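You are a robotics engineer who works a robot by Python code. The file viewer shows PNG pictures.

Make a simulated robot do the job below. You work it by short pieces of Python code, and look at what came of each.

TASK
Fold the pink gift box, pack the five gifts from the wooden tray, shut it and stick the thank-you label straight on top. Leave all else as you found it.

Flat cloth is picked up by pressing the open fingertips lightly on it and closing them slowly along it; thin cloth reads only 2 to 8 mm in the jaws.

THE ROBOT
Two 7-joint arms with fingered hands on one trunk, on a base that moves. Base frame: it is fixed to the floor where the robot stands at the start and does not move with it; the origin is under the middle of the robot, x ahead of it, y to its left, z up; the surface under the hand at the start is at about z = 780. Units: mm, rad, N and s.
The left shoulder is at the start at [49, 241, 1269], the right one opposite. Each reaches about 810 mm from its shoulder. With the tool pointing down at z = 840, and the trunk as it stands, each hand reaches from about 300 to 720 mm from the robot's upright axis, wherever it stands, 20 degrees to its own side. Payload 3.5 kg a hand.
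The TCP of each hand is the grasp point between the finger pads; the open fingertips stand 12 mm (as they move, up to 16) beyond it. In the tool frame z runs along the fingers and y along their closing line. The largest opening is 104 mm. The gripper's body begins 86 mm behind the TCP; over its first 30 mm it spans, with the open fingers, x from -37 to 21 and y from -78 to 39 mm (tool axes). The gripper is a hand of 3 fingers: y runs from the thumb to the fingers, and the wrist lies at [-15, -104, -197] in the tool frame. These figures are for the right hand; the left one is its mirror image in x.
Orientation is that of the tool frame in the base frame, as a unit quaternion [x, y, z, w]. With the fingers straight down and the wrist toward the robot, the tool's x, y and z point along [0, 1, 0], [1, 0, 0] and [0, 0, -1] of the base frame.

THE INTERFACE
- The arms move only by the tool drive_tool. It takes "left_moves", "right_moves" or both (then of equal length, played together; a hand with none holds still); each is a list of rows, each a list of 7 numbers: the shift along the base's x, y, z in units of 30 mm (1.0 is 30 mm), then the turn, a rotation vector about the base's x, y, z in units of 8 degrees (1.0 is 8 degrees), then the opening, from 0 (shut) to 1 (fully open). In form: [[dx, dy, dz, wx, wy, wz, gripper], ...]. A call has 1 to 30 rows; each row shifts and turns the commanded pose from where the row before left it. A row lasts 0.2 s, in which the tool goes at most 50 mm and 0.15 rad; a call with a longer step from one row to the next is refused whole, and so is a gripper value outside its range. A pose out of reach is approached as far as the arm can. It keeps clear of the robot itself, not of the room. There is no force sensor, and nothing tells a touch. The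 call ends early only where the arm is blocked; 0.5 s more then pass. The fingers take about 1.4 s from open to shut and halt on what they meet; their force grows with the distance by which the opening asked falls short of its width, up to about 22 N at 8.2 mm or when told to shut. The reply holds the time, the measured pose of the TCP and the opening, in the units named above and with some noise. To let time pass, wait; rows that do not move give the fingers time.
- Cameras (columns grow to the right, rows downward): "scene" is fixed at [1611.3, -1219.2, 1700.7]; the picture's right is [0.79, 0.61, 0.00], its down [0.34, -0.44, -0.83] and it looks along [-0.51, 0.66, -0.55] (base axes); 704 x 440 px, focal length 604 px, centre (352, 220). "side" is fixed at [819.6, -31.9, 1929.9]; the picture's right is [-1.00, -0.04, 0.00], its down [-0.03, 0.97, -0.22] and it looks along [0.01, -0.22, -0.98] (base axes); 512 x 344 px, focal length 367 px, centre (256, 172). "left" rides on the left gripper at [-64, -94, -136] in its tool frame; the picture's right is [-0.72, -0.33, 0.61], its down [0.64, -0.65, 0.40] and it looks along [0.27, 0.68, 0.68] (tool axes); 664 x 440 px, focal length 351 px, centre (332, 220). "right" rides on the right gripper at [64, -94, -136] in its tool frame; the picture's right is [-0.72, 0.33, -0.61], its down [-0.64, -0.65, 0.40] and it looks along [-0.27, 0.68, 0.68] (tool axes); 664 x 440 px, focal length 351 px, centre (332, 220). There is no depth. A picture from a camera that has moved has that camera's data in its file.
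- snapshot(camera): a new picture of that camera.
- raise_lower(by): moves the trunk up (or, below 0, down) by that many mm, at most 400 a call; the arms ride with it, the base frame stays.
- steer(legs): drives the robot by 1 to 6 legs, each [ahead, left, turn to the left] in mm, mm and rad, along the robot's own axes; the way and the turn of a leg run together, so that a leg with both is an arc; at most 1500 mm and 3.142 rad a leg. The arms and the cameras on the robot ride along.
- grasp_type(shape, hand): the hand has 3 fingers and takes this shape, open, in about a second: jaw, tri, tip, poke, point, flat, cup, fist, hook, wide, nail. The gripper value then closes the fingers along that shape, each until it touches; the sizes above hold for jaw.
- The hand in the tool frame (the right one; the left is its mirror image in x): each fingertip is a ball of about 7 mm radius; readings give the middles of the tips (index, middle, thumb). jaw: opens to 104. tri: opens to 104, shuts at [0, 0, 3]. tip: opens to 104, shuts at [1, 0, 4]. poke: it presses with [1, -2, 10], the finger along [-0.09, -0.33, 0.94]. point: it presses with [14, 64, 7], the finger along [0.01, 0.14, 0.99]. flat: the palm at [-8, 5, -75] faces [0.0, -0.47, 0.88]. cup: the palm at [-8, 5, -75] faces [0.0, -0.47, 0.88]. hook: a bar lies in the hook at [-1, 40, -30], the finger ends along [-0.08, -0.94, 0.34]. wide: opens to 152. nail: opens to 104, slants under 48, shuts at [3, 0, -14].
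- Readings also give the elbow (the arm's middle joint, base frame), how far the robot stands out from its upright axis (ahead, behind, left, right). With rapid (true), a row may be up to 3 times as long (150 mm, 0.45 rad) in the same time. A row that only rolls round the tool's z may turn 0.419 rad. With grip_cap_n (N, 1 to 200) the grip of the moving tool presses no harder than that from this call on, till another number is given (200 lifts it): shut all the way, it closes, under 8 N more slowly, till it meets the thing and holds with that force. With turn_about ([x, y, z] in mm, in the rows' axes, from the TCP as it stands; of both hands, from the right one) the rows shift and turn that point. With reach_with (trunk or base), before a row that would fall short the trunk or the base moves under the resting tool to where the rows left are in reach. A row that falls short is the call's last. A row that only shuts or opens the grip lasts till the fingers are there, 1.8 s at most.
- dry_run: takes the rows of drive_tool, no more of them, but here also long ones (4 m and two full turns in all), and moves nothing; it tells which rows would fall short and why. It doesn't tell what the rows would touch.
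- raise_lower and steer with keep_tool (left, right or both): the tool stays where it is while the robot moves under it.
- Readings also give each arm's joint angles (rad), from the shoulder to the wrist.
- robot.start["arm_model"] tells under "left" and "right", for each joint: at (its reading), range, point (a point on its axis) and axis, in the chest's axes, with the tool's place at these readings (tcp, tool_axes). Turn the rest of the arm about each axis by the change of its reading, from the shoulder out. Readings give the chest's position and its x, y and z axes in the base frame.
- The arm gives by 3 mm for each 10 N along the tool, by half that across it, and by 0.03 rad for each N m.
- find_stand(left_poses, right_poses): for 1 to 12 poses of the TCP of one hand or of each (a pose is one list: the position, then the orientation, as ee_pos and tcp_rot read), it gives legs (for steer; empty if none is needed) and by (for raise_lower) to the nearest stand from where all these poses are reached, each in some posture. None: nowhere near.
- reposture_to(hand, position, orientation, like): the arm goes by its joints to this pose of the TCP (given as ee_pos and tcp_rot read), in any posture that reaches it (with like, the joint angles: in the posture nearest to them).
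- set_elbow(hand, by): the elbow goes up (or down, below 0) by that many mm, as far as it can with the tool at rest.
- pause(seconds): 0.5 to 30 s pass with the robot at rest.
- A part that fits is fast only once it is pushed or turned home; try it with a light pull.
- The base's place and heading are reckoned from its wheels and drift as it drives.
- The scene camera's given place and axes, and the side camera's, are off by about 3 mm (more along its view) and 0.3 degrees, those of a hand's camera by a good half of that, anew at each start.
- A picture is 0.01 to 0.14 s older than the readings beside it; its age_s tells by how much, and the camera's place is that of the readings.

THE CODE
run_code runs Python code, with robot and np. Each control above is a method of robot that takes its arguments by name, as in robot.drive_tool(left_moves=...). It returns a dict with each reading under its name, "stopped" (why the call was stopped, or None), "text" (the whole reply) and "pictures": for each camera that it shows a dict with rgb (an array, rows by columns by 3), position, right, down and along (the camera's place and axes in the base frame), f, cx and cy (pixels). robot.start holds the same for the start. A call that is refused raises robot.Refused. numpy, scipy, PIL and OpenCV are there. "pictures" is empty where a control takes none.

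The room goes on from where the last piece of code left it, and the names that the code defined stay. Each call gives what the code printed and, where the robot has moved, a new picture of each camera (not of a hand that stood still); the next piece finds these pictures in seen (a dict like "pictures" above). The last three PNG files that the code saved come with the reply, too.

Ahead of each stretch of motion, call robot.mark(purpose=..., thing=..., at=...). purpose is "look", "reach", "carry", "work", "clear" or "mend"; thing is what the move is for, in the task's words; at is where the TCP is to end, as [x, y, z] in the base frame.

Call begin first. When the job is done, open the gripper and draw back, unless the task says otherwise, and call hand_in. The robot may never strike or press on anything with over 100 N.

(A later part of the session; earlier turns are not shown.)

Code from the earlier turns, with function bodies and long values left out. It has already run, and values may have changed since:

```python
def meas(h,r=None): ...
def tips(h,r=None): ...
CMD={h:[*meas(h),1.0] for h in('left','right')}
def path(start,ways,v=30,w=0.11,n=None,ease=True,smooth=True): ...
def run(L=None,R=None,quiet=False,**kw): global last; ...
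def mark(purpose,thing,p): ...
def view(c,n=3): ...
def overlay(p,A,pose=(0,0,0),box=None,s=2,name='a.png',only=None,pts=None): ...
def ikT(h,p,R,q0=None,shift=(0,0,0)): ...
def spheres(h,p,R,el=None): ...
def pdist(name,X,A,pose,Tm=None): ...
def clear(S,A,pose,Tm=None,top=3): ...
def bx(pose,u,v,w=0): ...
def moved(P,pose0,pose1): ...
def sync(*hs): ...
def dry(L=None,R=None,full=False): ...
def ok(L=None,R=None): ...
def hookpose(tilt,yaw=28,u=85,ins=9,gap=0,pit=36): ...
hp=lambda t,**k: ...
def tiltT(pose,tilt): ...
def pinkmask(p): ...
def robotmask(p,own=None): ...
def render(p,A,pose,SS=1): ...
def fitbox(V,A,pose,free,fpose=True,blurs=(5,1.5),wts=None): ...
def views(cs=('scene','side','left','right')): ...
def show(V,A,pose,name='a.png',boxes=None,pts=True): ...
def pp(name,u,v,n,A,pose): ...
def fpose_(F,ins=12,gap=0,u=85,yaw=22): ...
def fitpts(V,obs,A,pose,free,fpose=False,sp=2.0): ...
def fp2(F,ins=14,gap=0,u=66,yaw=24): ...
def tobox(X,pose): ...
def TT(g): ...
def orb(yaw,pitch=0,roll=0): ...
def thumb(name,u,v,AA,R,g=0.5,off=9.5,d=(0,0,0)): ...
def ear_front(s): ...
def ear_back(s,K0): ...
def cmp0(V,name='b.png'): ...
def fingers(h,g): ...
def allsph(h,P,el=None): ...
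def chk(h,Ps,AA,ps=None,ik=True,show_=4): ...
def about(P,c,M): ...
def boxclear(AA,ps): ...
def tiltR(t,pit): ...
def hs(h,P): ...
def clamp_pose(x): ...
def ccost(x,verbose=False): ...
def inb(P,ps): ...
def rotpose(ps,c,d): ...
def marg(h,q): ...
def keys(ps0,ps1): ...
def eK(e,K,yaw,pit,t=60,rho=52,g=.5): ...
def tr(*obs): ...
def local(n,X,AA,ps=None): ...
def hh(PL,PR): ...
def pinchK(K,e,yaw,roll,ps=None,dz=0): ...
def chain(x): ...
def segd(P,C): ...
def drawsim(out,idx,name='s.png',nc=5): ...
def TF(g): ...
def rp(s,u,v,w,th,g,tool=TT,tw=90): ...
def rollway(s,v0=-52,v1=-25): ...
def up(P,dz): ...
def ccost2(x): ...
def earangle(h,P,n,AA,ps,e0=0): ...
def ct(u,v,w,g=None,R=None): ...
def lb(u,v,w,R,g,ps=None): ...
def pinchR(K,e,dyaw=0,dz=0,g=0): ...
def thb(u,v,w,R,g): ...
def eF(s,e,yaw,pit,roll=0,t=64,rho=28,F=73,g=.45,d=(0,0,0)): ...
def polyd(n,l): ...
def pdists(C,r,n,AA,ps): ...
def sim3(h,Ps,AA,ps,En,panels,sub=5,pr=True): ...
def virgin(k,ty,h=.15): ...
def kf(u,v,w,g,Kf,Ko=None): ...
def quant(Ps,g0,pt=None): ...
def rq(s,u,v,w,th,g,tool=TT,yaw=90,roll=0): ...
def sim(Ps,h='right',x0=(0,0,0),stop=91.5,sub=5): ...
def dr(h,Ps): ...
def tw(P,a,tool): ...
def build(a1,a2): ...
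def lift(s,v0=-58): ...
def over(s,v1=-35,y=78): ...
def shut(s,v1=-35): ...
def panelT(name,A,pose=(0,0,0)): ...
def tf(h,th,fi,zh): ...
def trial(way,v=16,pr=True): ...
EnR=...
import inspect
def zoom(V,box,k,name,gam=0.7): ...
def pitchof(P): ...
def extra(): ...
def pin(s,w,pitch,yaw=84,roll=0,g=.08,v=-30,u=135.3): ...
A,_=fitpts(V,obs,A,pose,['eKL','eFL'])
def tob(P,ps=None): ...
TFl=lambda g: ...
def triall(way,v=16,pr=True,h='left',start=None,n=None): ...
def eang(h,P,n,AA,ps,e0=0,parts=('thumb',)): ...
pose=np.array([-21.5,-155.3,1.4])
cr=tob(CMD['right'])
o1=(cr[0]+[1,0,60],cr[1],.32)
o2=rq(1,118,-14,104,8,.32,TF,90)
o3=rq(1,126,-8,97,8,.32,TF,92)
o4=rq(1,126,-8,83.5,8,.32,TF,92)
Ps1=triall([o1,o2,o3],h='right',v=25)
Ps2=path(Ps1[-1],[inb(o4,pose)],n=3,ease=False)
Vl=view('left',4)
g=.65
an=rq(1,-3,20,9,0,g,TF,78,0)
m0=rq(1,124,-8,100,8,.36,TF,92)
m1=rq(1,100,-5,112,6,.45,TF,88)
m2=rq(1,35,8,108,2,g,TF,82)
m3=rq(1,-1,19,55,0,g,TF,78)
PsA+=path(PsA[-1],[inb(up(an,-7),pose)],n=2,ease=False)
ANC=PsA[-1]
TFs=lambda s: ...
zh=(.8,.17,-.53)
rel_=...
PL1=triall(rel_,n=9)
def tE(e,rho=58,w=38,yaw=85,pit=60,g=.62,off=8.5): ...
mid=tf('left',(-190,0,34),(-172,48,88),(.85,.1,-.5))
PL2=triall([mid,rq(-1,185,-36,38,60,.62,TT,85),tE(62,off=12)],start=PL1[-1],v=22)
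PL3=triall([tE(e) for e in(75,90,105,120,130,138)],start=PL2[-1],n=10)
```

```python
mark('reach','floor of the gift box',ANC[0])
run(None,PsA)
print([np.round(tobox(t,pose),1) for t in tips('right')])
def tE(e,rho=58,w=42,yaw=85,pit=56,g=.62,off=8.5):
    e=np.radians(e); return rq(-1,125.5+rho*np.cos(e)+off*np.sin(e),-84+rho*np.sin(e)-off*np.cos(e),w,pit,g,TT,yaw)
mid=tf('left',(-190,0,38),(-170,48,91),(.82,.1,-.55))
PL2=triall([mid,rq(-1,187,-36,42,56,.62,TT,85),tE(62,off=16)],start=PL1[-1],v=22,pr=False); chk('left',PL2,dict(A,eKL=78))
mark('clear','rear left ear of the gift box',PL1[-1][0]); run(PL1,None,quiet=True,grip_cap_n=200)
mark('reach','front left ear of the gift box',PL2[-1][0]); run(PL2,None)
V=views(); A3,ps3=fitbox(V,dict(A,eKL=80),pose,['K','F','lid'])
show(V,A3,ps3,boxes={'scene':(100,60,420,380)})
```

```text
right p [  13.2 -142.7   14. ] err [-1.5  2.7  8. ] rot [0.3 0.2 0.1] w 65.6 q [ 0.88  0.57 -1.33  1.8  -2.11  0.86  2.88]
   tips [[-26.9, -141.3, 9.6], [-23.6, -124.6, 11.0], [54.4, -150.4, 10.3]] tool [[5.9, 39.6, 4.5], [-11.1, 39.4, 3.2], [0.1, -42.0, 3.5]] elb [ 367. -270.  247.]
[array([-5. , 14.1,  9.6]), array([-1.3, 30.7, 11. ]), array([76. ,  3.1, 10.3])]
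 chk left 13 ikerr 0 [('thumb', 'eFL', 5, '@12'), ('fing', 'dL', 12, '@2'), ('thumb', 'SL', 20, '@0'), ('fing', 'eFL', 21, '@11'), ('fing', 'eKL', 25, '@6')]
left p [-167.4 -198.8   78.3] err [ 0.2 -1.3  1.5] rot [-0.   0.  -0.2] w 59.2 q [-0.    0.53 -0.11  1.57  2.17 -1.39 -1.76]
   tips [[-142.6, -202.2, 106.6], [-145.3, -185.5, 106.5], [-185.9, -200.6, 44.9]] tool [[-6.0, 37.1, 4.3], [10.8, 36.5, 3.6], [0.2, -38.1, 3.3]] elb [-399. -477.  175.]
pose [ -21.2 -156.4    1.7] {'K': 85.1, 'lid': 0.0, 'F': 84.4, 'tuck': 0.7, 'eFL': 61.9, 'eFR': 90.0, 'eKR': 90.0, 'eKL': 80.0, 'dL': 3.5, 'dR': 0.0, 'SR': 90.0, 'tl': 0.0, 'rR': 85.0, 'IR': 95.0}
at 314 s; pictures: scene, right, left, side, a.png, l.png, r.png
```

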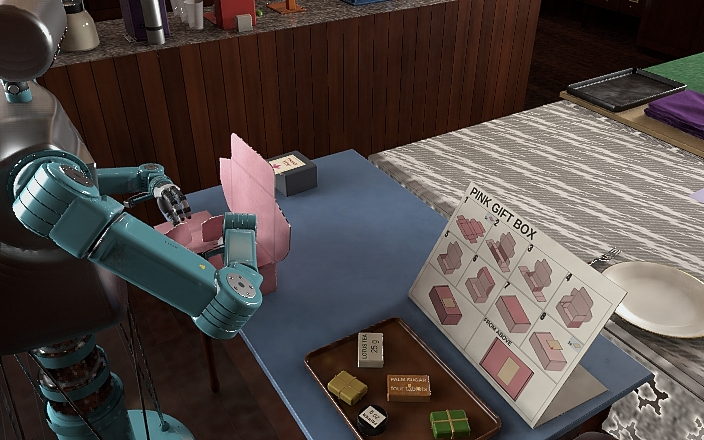

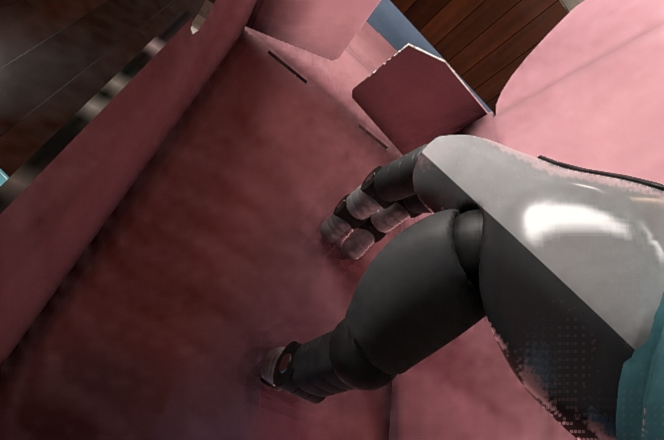

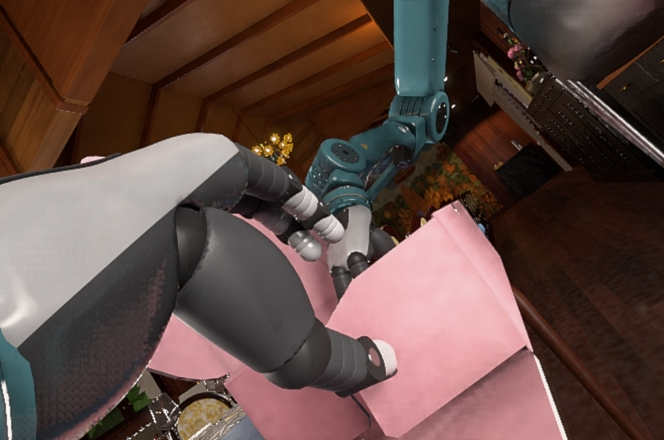

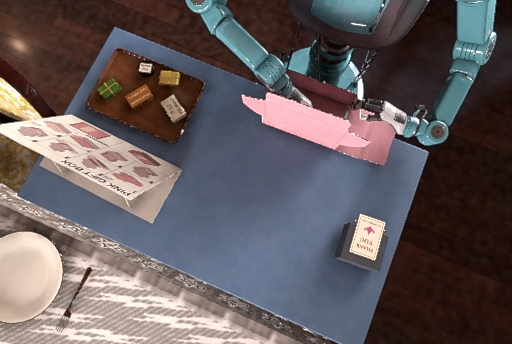

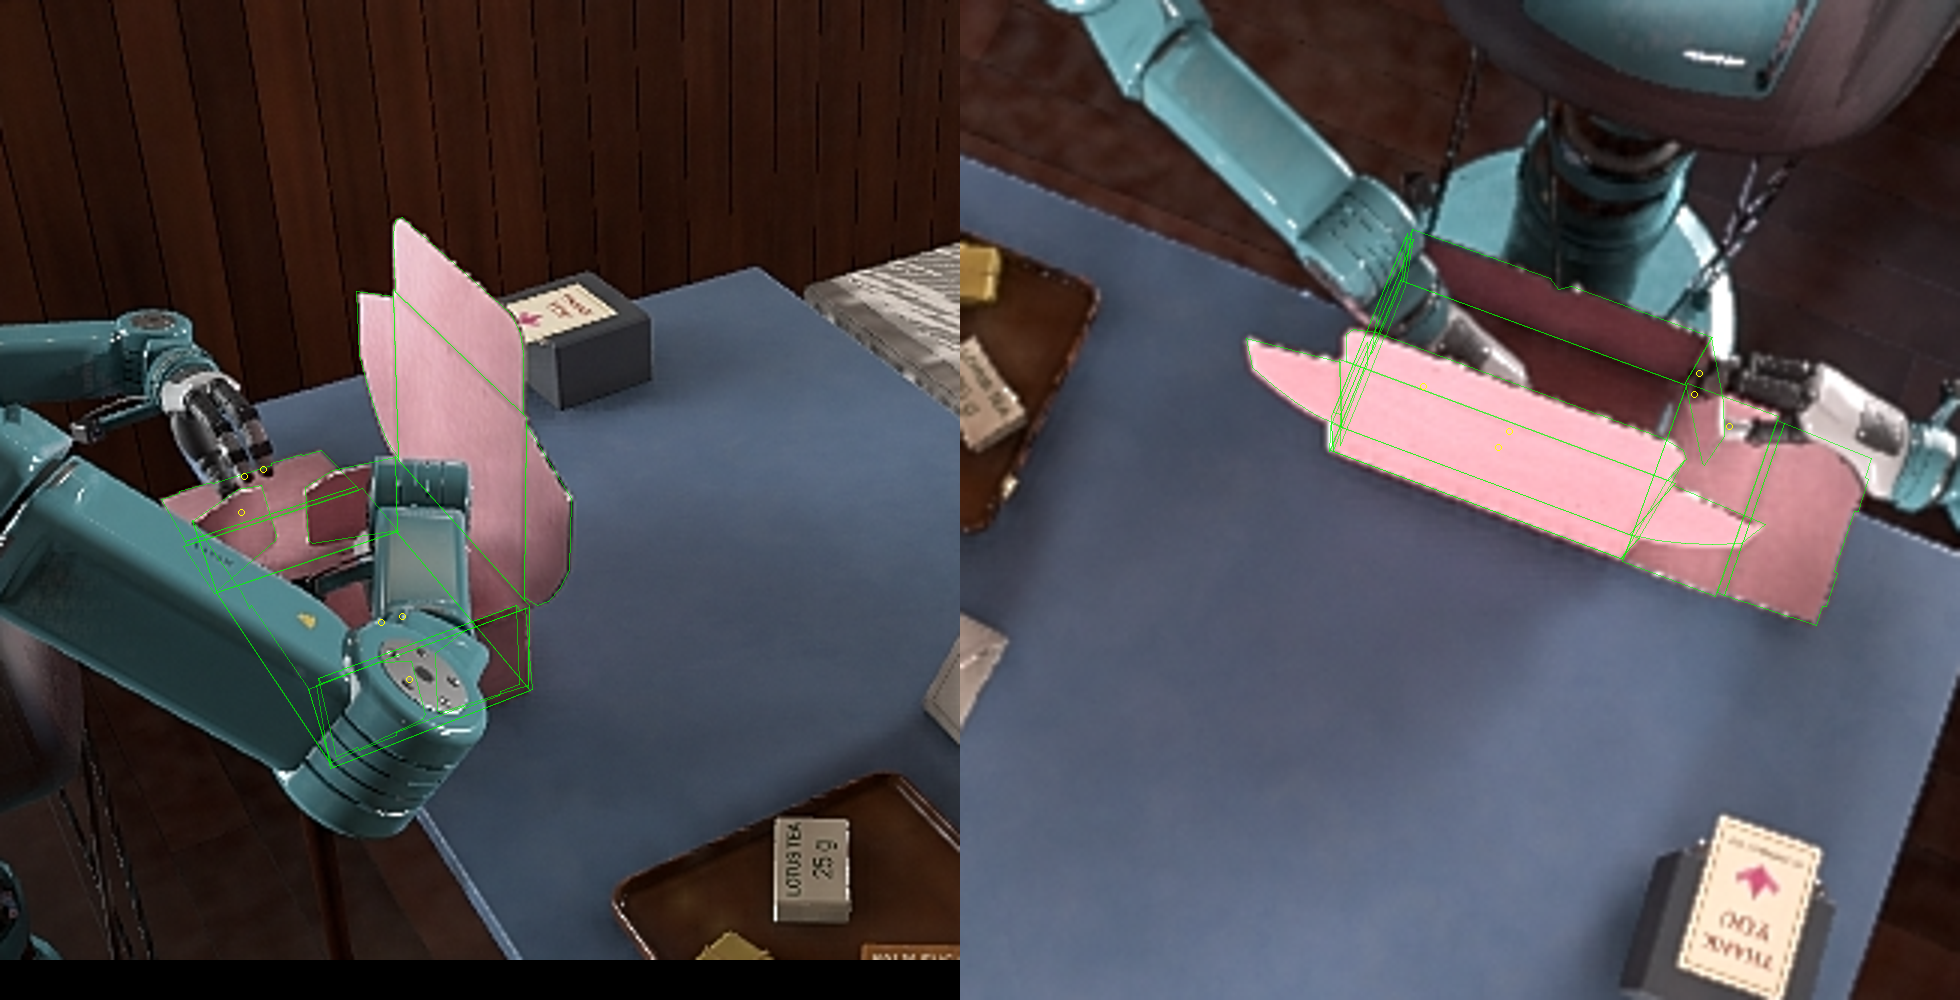

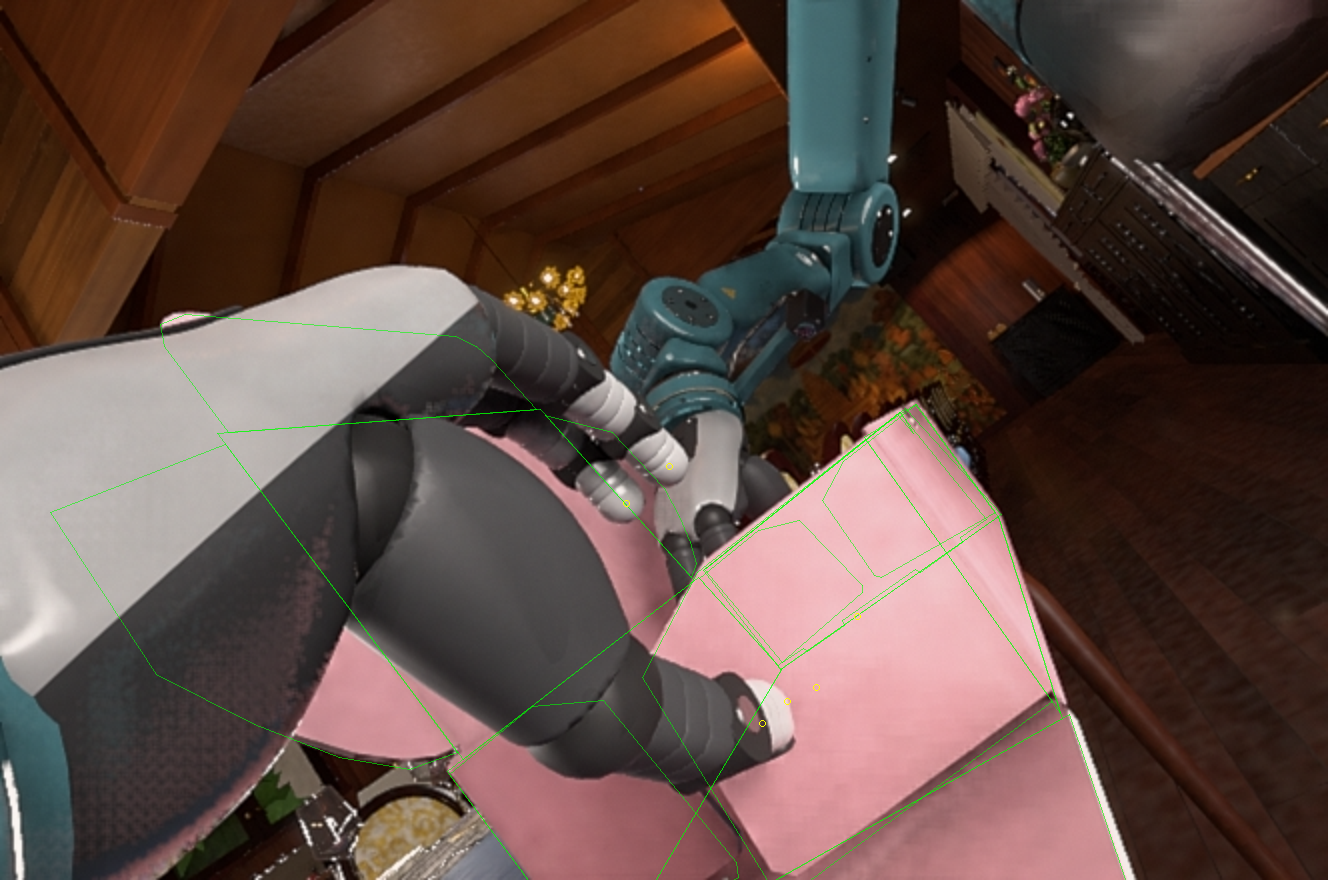

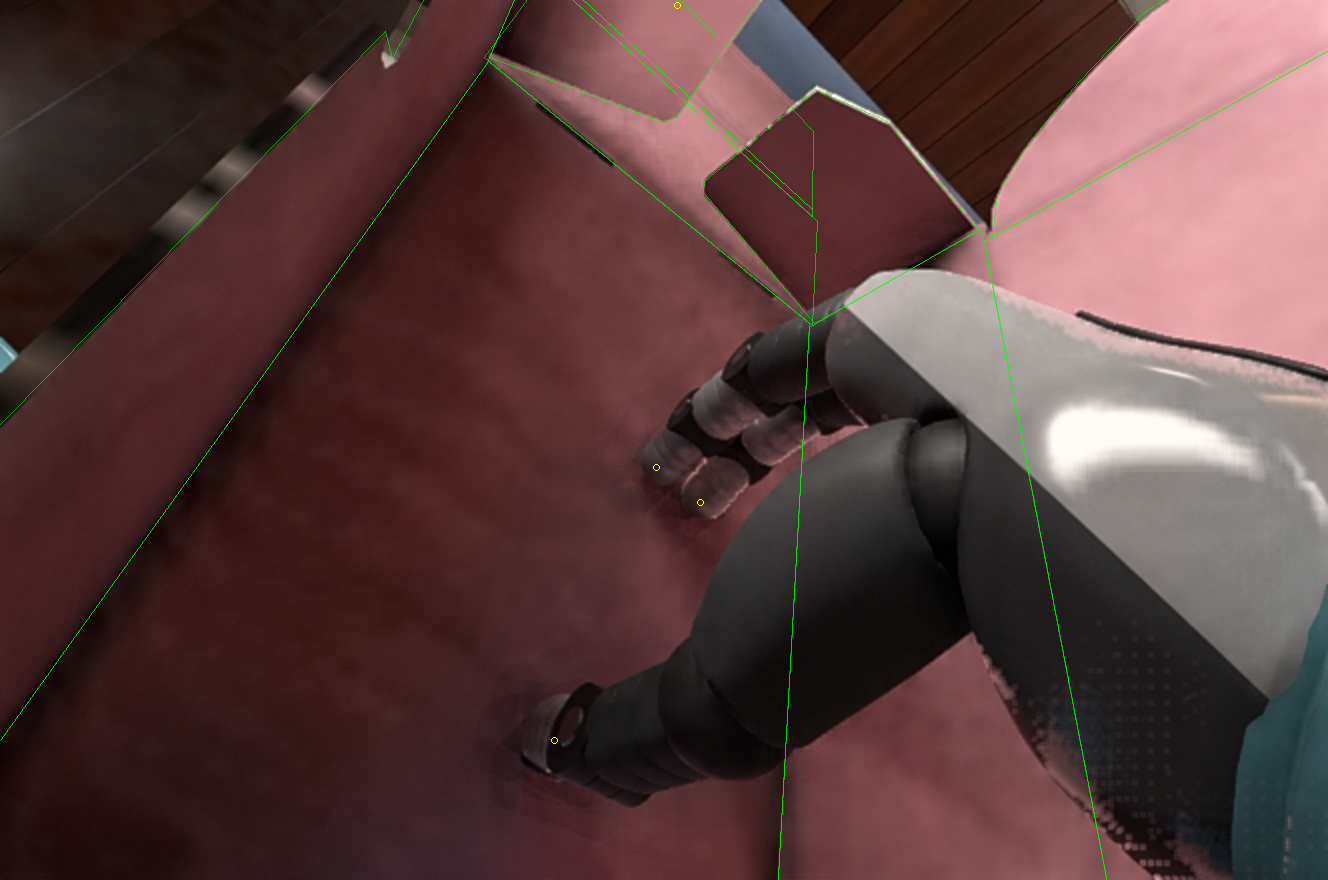

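```python
pose=ps3.copy(); A=dict(A3)
PL3=triall([tE(e) for e in(75,90,105,120,130,137)],n=9,pr=False)
print([eang('left',P,'eFL',A,pose,50,('thumb','palm','thenar')) for P in PL3]); chk('left',PL3,dict(A,eFL=150)); print(min(hh(P,ANC) for P in PL3))
PL4=triall([tE(e) for e in(125,110,95,80,68)],n=8,start=PL3[-1],pr=False)
mark('work','front left ear of the gift box',PL3[-1][0]); run(PL3+[PL3[-1]],None)
Vr=view('right',2); Vs=view('side',2)
mark('clear','front left ear of the gift box',PL4[-1][0]); run(PL4,None)
Vr2=view('right',2)
overlay(Vr,dict(A,eFL=139),pose,(180,0,520,180),3,'r0.png'); overlay(Vr2,dict(A,eFL=79),pose,(180,0,520,180),3,'r.png')
```

```text
[np.float64(67.0), np.float64(76.0), np.float64(85.0), np.float64(94.0), np.float64(103.0), np.float64(111.0), np.float64(120.0), np.float64(129.0), np.float64(50.0)]
 chk left 9 ikerr 0 [('thumb', 'eFL', 13, '@8'), ('thenar', 'eFL', 23, '@8'), ('thumb', 'eKL', 26, '@3'), ('thenar', 'F', 30, '@8')]
(52, np.str_('fing'), np.str_('palm'))
left p [ -87.4 -195.4   77.6] err [ 1.7 -0.5  0.8] rot [ 0.1 -0.  -0.1] w 59.9 q [ 0.02  0.42 -0.24  1.66  2.05 -1.22 -1.71]
   tips [[-62.6, -198.6, 106.0], [-65.4, -182.0, 105.9], [-106.1, -198.2, 43.8]] tool [[-6.0, 37.1, 4.3], [10.8, 36.5, 3.6], [-0.7, -38.6, 3.2]] elb [-368. -472.  157.]
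left p [-154.6 -192.2   78.5] err [ 1.  -0.1  1.7] rot [ 0.  -0.2  0. ] w 59.7 q [ 0.01  0.51 -0.13  1.58  2.15 -1.36 -1.75]
   tips [[-129.8, -195.4, 106.9], [-132.7, -178.8, 106.8], [-172.9, -194.0, 45.4]] tool [[-6.0, 37.1, 4.3], [10.8, 36.5, 3.6], [0.4, -37.8, 3.1]] elb [-392. -476.  170.]
at 319 s; pictures: scene, left, side, r0.png, r.png
```

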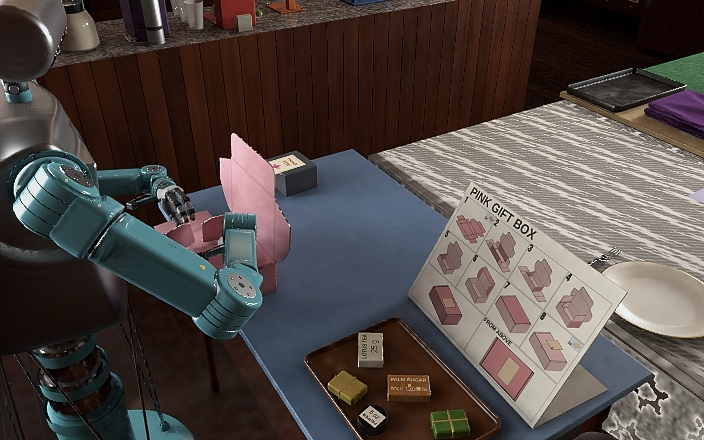

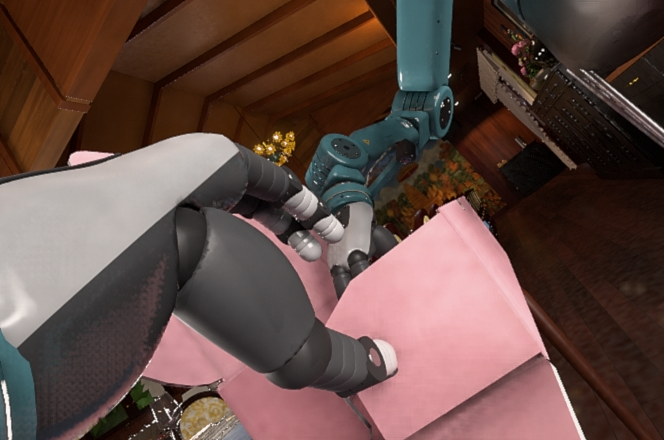

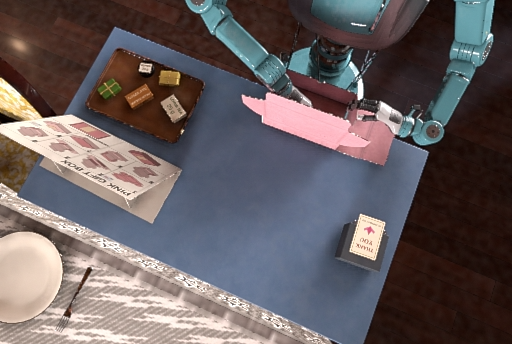

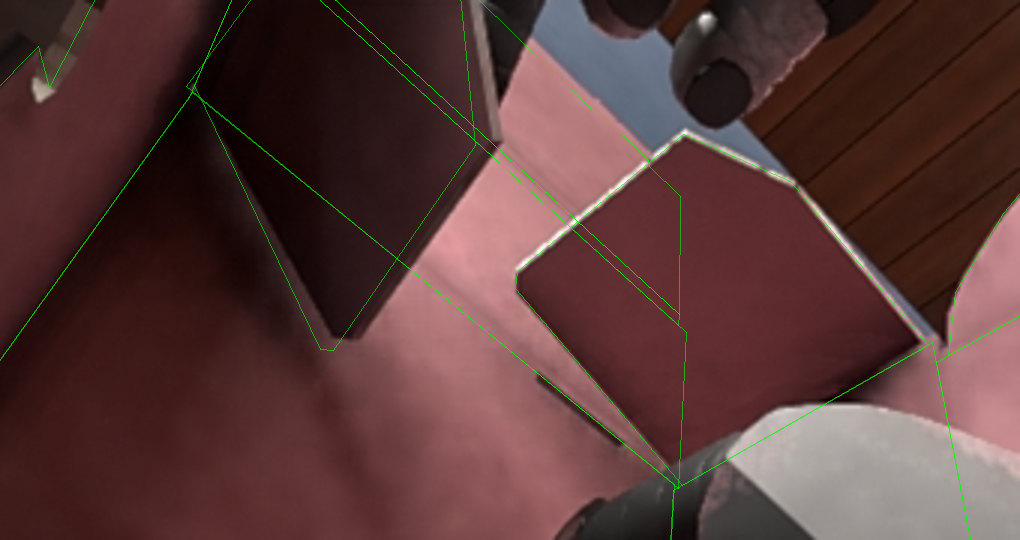

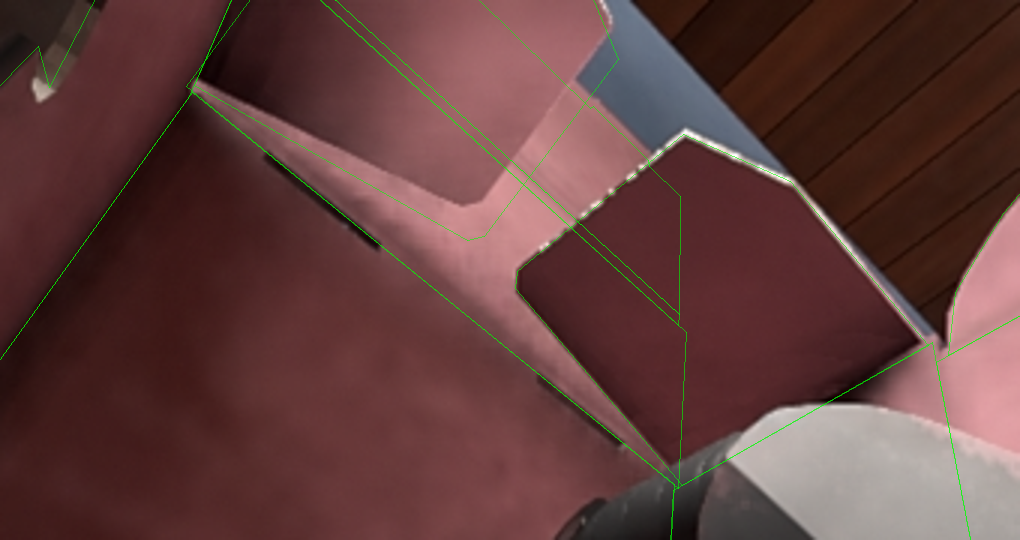

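```python
PL3=triall([tE(e) for e in(85,105,120,132,140,145)],n=7,pr=False)
chk('left',PL3[-1:],dict(A,eFL=160)); print(min(hh(P,ANC) for P in PL3))
PL4=triall([tE(e) for e in(135,120,105,90,78,68)],n=8,start=PL3[-1],pr=False)
mark('work','front left ear of the gift box',PL3[-1][0]); run(PL3+[PL3[-1]],None)
Vr=view('right',2)
mark('clear','front left ear of the gift box',PL4[-1][0]); run(PL4,None)
Vr2=view('right',2)
overlay(Vr,dict(A,eFL=141),pose,(180,0,520,180),3,'r0.png'); overlay(Vr2,dict(A,eFL=79),pose,(180,0,520,180),3,'r.png')
```

```text
chk left 1 ikerr 0 [('thumb', 'eFL', 15, '@0'), ('thenar', 'eFL', 16, '@0'), ('thenar', 'F', 22, '@0')]
(50, np.str_('fing'), np.str_('palm'))
left p [ -82.9 -200.5   76.2] err [ 0.1 -0.2 -0.6] rot [ 0.1  0.1 -0. ] w 63.7 q [ 0.    0.42 -0.25  1.68  2.04 -1.21 -1.71]
   tips [[-58.0, -203.7, 104.5], [-60.9, -187.1, 104.4], [-101.5, -202.8, 41.8]] tool [[-6.0, 37.1, 4.3], [10.8, 36.5, 3.6], [-0.2, -39.0, 3.8]] elb [-365. -475.  158.]
left p [-155.6 -192.9   77.2] err [-0.1 -0.7  0.4] rot [-0.1 -0.1 -0. ] w 60.0 q [ 0.01  0.51 -0.13  1.58  2.15 -1.36 -1.75]
   tips [[-130.8, -196.0, 105.6], [-133.7, -179.4, 105.5], [-174.7, -195.0, 42.8]] tool [[-6.0, 37.1, 4.3], [10.8, 36.5, 3.6], [0.1, -39.3, 3.2]] elb [-391. -476.  169.]
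at 322 s; pictures: scene, side, r0.png, r.png
```

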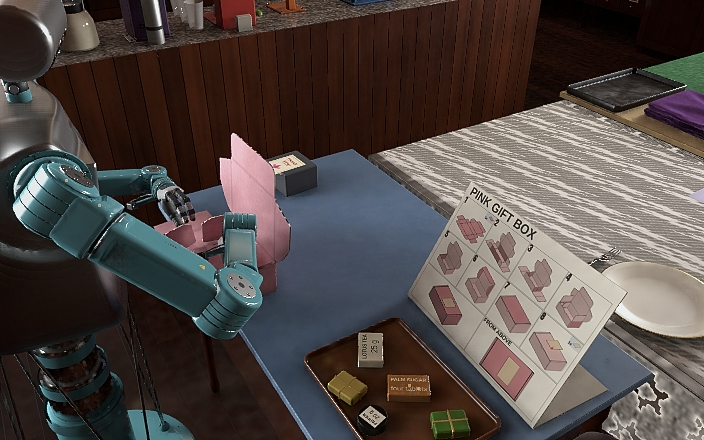

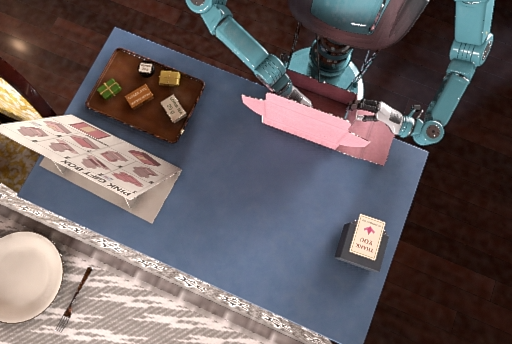

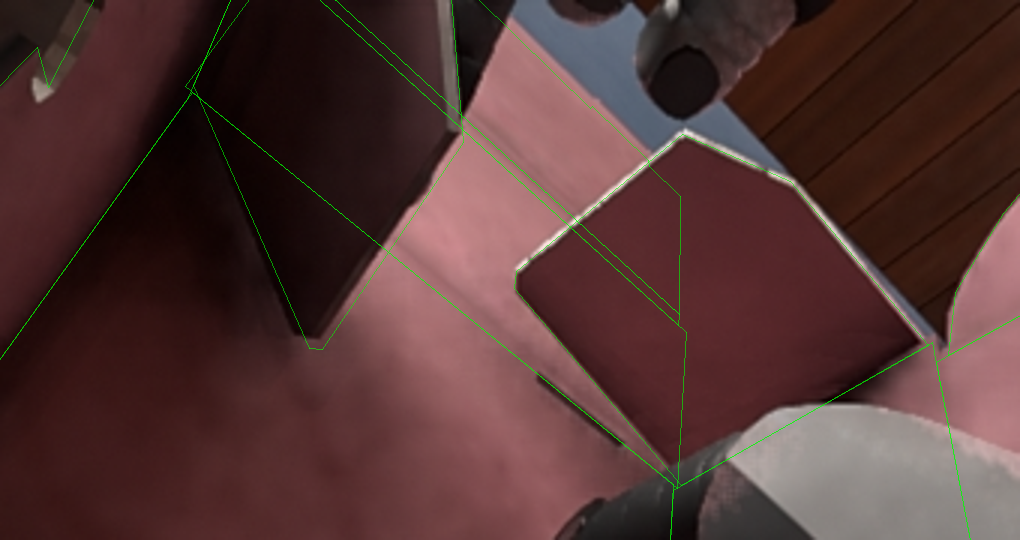

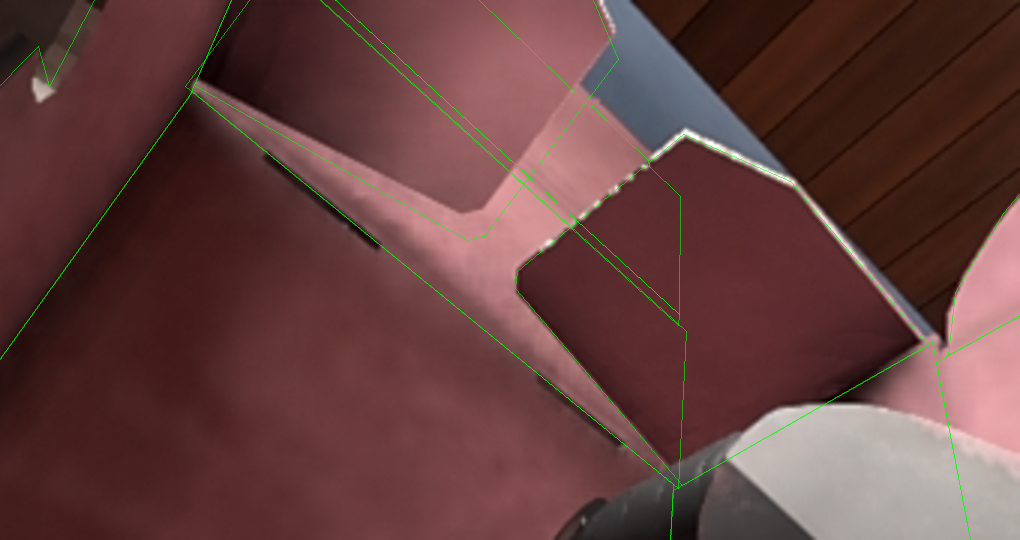

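```python
A.update(eFL=71,eKL=80)
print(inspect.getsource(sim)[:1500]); print(EnR.keys(), [round(EnR[k](30.)) for k in EnR],[round(EnR[k](90.)) for k in EnR])
TL=TFs(-1)
def fq(u,v,w,th,g,yaw=75,roll=0): return rq(-1,u,v,w,th,g,TL,yaw,roll)
v0=-61
ap=[fq(160,-85,98,57,.5,80),fq(190,-122,50,60,.3,75),fq(193,-124,-35,62,.25),fq(193,-98,-62,62,.25),fq(193,v0,-58,62,.25)]
PsU=triall(ap,v=32); chk('left',PsU,A,show_=5)
lf=[fq(191,v0,-36,62,.25),fq(190,v0,-19,62,.25),fq(182,v0,4,62,.25),fq(170,v0,21,62,.25),fq(160,v0+2,40,62,.25,76),fq(146,v0+8,56,62,.25,77)]
PsL=triall(lf,v=12,start=PsU[-1]); chk('left',PsL[:4],dict(A,SL=60),show_=3)
print(dr('left',(PsU+PsL)[:30]),len(PsU+PsL))
EnL={'SL':EnR['SR'],'rL':EnR['rR'],'IL':EnR['IR']} if 'SR' in EnR else None
res=sim3('left',PsL,dict(A,SL=0.01),pose,EnL,['SL','rL','IL'])
```

```text
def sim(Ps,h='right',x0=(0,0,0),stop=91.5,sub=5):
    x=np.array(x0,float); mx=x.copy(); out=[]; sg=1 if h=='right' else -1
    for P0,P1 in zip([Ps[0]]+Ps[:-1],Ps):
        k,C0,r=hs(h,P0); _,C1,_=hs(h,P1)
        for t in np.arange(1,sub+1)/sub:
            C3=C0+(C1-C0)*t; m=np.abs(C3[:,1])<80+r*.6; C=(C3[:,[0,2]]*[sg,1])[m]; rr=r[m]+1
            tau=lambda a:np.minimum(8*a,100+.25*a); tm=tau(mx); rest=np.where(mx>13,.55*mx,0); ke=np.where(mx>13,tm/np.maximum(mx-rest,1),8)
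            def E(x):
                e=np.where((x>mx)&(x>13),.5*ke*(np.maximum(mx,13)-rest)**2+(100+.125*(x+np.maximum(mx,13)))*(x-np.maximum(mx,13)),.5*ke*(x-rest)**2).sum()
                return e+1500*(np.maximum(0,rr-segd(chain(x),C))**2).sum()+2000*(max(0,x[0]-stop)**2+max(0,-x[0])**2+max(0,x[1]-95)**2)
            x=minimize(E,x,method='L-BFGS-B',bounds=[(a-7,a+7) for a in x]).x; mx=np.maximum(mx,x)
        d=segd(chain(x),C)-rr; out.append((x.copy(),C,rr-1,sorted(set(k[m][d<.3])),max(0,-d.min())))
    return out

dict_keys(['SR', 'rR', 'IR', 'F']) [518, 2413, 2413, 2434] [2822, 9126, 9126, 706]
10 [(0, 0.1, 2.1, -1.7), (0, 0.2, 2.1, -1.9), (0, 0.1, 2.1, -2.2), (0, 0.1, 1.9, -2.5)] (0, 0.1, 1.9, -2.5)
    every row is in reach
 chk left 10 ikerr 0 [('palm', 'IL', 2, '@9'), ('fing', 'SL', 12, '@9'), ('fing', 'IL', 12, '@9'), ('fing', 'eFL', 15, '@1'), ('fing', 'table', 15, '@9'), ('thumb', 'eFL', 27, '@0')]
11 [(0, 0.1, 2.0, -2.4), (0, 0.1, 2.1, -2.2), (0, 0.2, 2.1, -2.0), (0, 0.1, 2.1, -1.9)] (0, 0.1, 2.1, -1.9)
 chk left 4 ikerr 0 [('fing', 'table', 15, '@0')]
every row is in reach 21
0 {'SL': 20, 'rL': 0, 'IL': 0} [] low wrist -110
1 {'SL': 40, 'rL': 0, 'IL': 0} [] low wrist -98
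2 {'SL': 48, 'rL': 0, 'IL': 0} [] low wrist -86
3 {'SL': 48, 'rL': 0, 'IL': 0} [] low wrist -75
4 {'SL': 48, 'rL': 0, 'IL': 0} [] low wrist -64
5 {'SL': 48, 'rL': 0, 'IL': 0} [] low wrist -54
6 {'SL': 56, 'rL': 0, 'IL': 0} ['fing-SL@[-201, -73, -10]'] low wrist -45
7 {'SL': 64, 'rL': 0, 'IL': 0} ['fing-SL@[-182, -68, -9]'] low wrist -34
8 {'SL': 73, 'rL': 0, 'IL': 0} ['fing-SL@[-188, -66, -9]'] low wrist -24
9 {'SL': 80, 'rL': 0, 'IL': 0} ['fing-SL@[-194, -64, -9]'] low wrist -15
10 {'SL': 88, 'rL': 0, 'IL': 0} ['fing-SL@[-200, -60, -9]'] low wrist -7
at 322 s; pictures: scene, side
```

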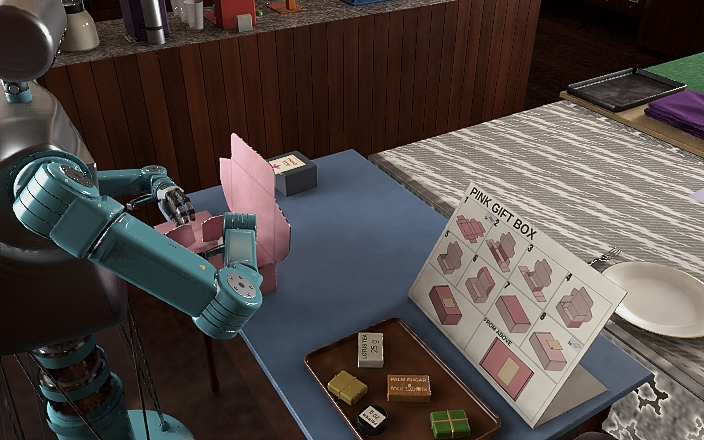

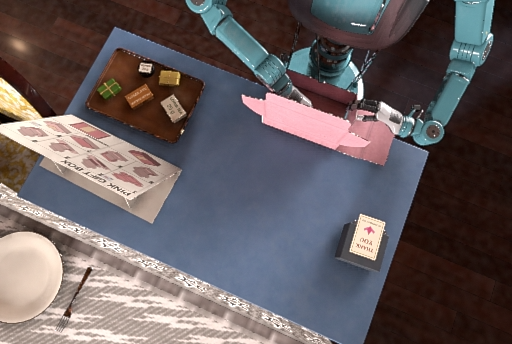

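```python
def tq(u,v,w,th,g,yaw=78): return rq(-1,u,v,w,th,g,TT,yaw)
v1=-30
ov=[fq(141,v1-12,88,62,.35,78),fq(135,v1-4,120,62,.6,78),fq(110,v1,122,58,.6,78),tq(138,v1,56,48,.6)]
sh=[tq(137.5,v1,55,28,.6,81),tq(137.5,v1,50,12,.5,84),tq(137,v1,38,0,.36,85),tq(136.5,v1,26,-4,.27,85)]
allw=[ap[-1]]+lf+ov+sh
PB=quant(path(allw[0],allw[1:],v=12,w=.1,ease=False),.25)
out=sim(PB,'left')
for i,(P,o) in enumerate(zip(PB,out)): print(i,o[0].round().astype(int),[str(a) for a in o[3]],round(o[4],1),np.round(P[0]+P[1]@TL(P[2])).astype(int),np.round(P[0]+P[1]@TT(P[2])).astype(int),hh(inb(P,pose),ANC)[0])
q=None;o=[]
for P in PsU+[inb(P,pose) for P in PB]:
    q,e,er,el=ikT('left',P[0],P[1],q); o.append((round(e),np.round(q[[2,4,5,6]],1).tolist()))
print(o[10::3])
```

```text
0 [3 1 1] ['palm'] 0.0 [-192  -61  -46] [-210  -69  -82] 174
1 [9 0 0] ['fing'] 0.0 [-191  -61  -35] [-210  -69  -70] 170
2 [19  0  0] ['fing'] 0.0 [-190  -61  -23] [-209  -69  -58] 167
3 [28  0  0] ['fing'] 0.0 [-188  -61  -11] [-207  -69  -47] 163
4 [38  0  0] ['fing'] 0.0 [-184  -61    0] [-203  -69  -36] 157
5 [47  0  0] ['fing'] 0.0 [-178  -61   10] [-197  -69  -26] 151
6 [56  0  0] ['fing'] 0.0 [-171  -61   19] [-190  -69  -16] 144
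7 [65  0  0] ['fing'] 0.0 [-166  -61   30] [-184  -68   -6] 140
8 [73  0  0] ['fing'] 0.0 [-160  -59   40] [-179  -66    4] 135
9 [83  0  0] ['fing'] 0.0 [-152  -56   48] [-170  -63   13] 128
10 [88  0  0] ['fing'] 0.0 [-146  -53   57] [-165  -60   22] 123
11 [89  1  0] ['fing'] 0.0 [-143  -48   70] [-164  -56   30] 123
12 [89  3  2] ['fing'] 0.0 [-142  -44   81] [-164  -51   41] 124
13 [89  5  4] ['fing'] 0.0 [-139  -39   99] [-167  -48   47] 126
14 [89  5  4] ['fing'] 0.0 [-136  -35  117] [-170  -45   53] 131
15 [91  5  4] ['fing'] 0.0 [-130  -33  120] [-165  -43   56] 128
16 [92 19 11] ['fing'] 0.0 [-114  -31  121] [-152  -41   58] 116
17 [92 35 12] ['fing'] 0.0 [-101  -25  118] [-143  -36   59] 103
18 [92 48 12] ['fing'] 0.0 [-90 -17 112] [-137  -30   57] 89
19 [92 56 12] ['fing', 'thumb'] 0.2 [-83 -17 107] [-136  -30   57] 81
20 [92 63 13] ['fing', 'thumb'] 0.7 [-77 -17 101] [-135  -30   57] 72
21 [92 69 14] ['fing', 'thumb'] 0.7 [-73 -17  95] [-135  -30   56] 65
22 [91 74 19] ['fing', 'thumb'] 0.0 [-71 -17  88] [-136  -30   56] 60
23 [89 76 27] ['fing', 'thumb'] 0.0 [-70 -18  79] [-138  -30   54] 53
24 [90 81 33] ['fing', 'thumb'] 0.0 [-72 -20  70] [-138  -30   52] 47
25 [91 84 41] ['fing', 'thumb'] 0.0 [-74 -21  59] [-137  -30   49] 41
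26 [91 88 51] ['fing', 'thumb'] 0.1 [-80 -22  47] [-137  -30   44] 38
27 [91 88 64] ['fing', 'thumb'] 0.1 [-87 -23  35] [-137  -30   36] 35
28 [92 88 75] ['fing', 'thumb'] 0.3 [-94 -24  22] [-136  -30   26] 34
[(0, [0.1, 2.0, -1.8, -2.3]), (0, [0.1, 2.1, -1.7, -2.2]), (0, [0.2, 2.1, -1.6, -2.0]), (0, [0.1, 2.1, -1.6, -1.9]), (0, [0.1, 2.1, -1.5, -1.8]), (0, [0.1, 2.1, -1.5, -1.7]), (0, [-0.0, 1.9, -1.2, -1.5]), (0, [-0.2, 1.6, -1.1, -1.2]), (0, [-0.6, 1.4, -1.0, -0.9]), (0, [-0.9, 1.2, -1.1, -0.6])]
at 322 s; pictures: none, as the robot has not moved
```

```python
mark('reach','left side wall of the gift box',PsU[-1][0]); run(PsU,None,quiet=True)
PT=[inb(P,pose) for P in PB]
mark('work','left side wall of the gift box',PT[5][0]); run(PT[:6],None)
print('right err',np.round(meas('right')[0]-CMD['right'][0],1))
V=views(); A3,ps3=fitbox(V,dict(A,SL=45),pose,['K','F','SL','rL','tr'])
show(V,A3,ps3,boxes={'scene':(100,60,420,380)})
```

```text
left p [-212.  -230.4   -6.2] err [-2.7 -1.6 -0.2] rot [-0.2 -0.8 -0.1] w 23.7 q [-0.06  0.42 -0.02  1.14  2.26 -1.58 -2.14]
   tips [[-198.3, -232.2, 9.9], [-206.0, -216.3, 6.4], [-218.5, -232.1, -26.8]] tool [[-5.8, 20.0, 3.8], [11.7, 15.7, 2.8], [0.4, -21.4, 3.4]] elb [-372. -492.  163.]
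right err [-3.4  2.9 14.2]
pose [ -18.7 -155.3    2.5] {'K': 85.2, 'lid': 0.0, 'F': 84.5, 'tuck': 0.7, 'eFL': 71.0, 'eFR': 90.0, 'eKR': 90.0, 'eKL': 80.0, 'dL': 3.5, 'dR': 0.0, 'SR': 90.0, 'tl': 0.0, 'rR': 85.0, 'IR': 95.0, 'SL': 27.5, 'rL': 2.0, 'tr': 3.0}
at 327 s; pictures: scene, right, left, side, a.png, l.png, r.png
```

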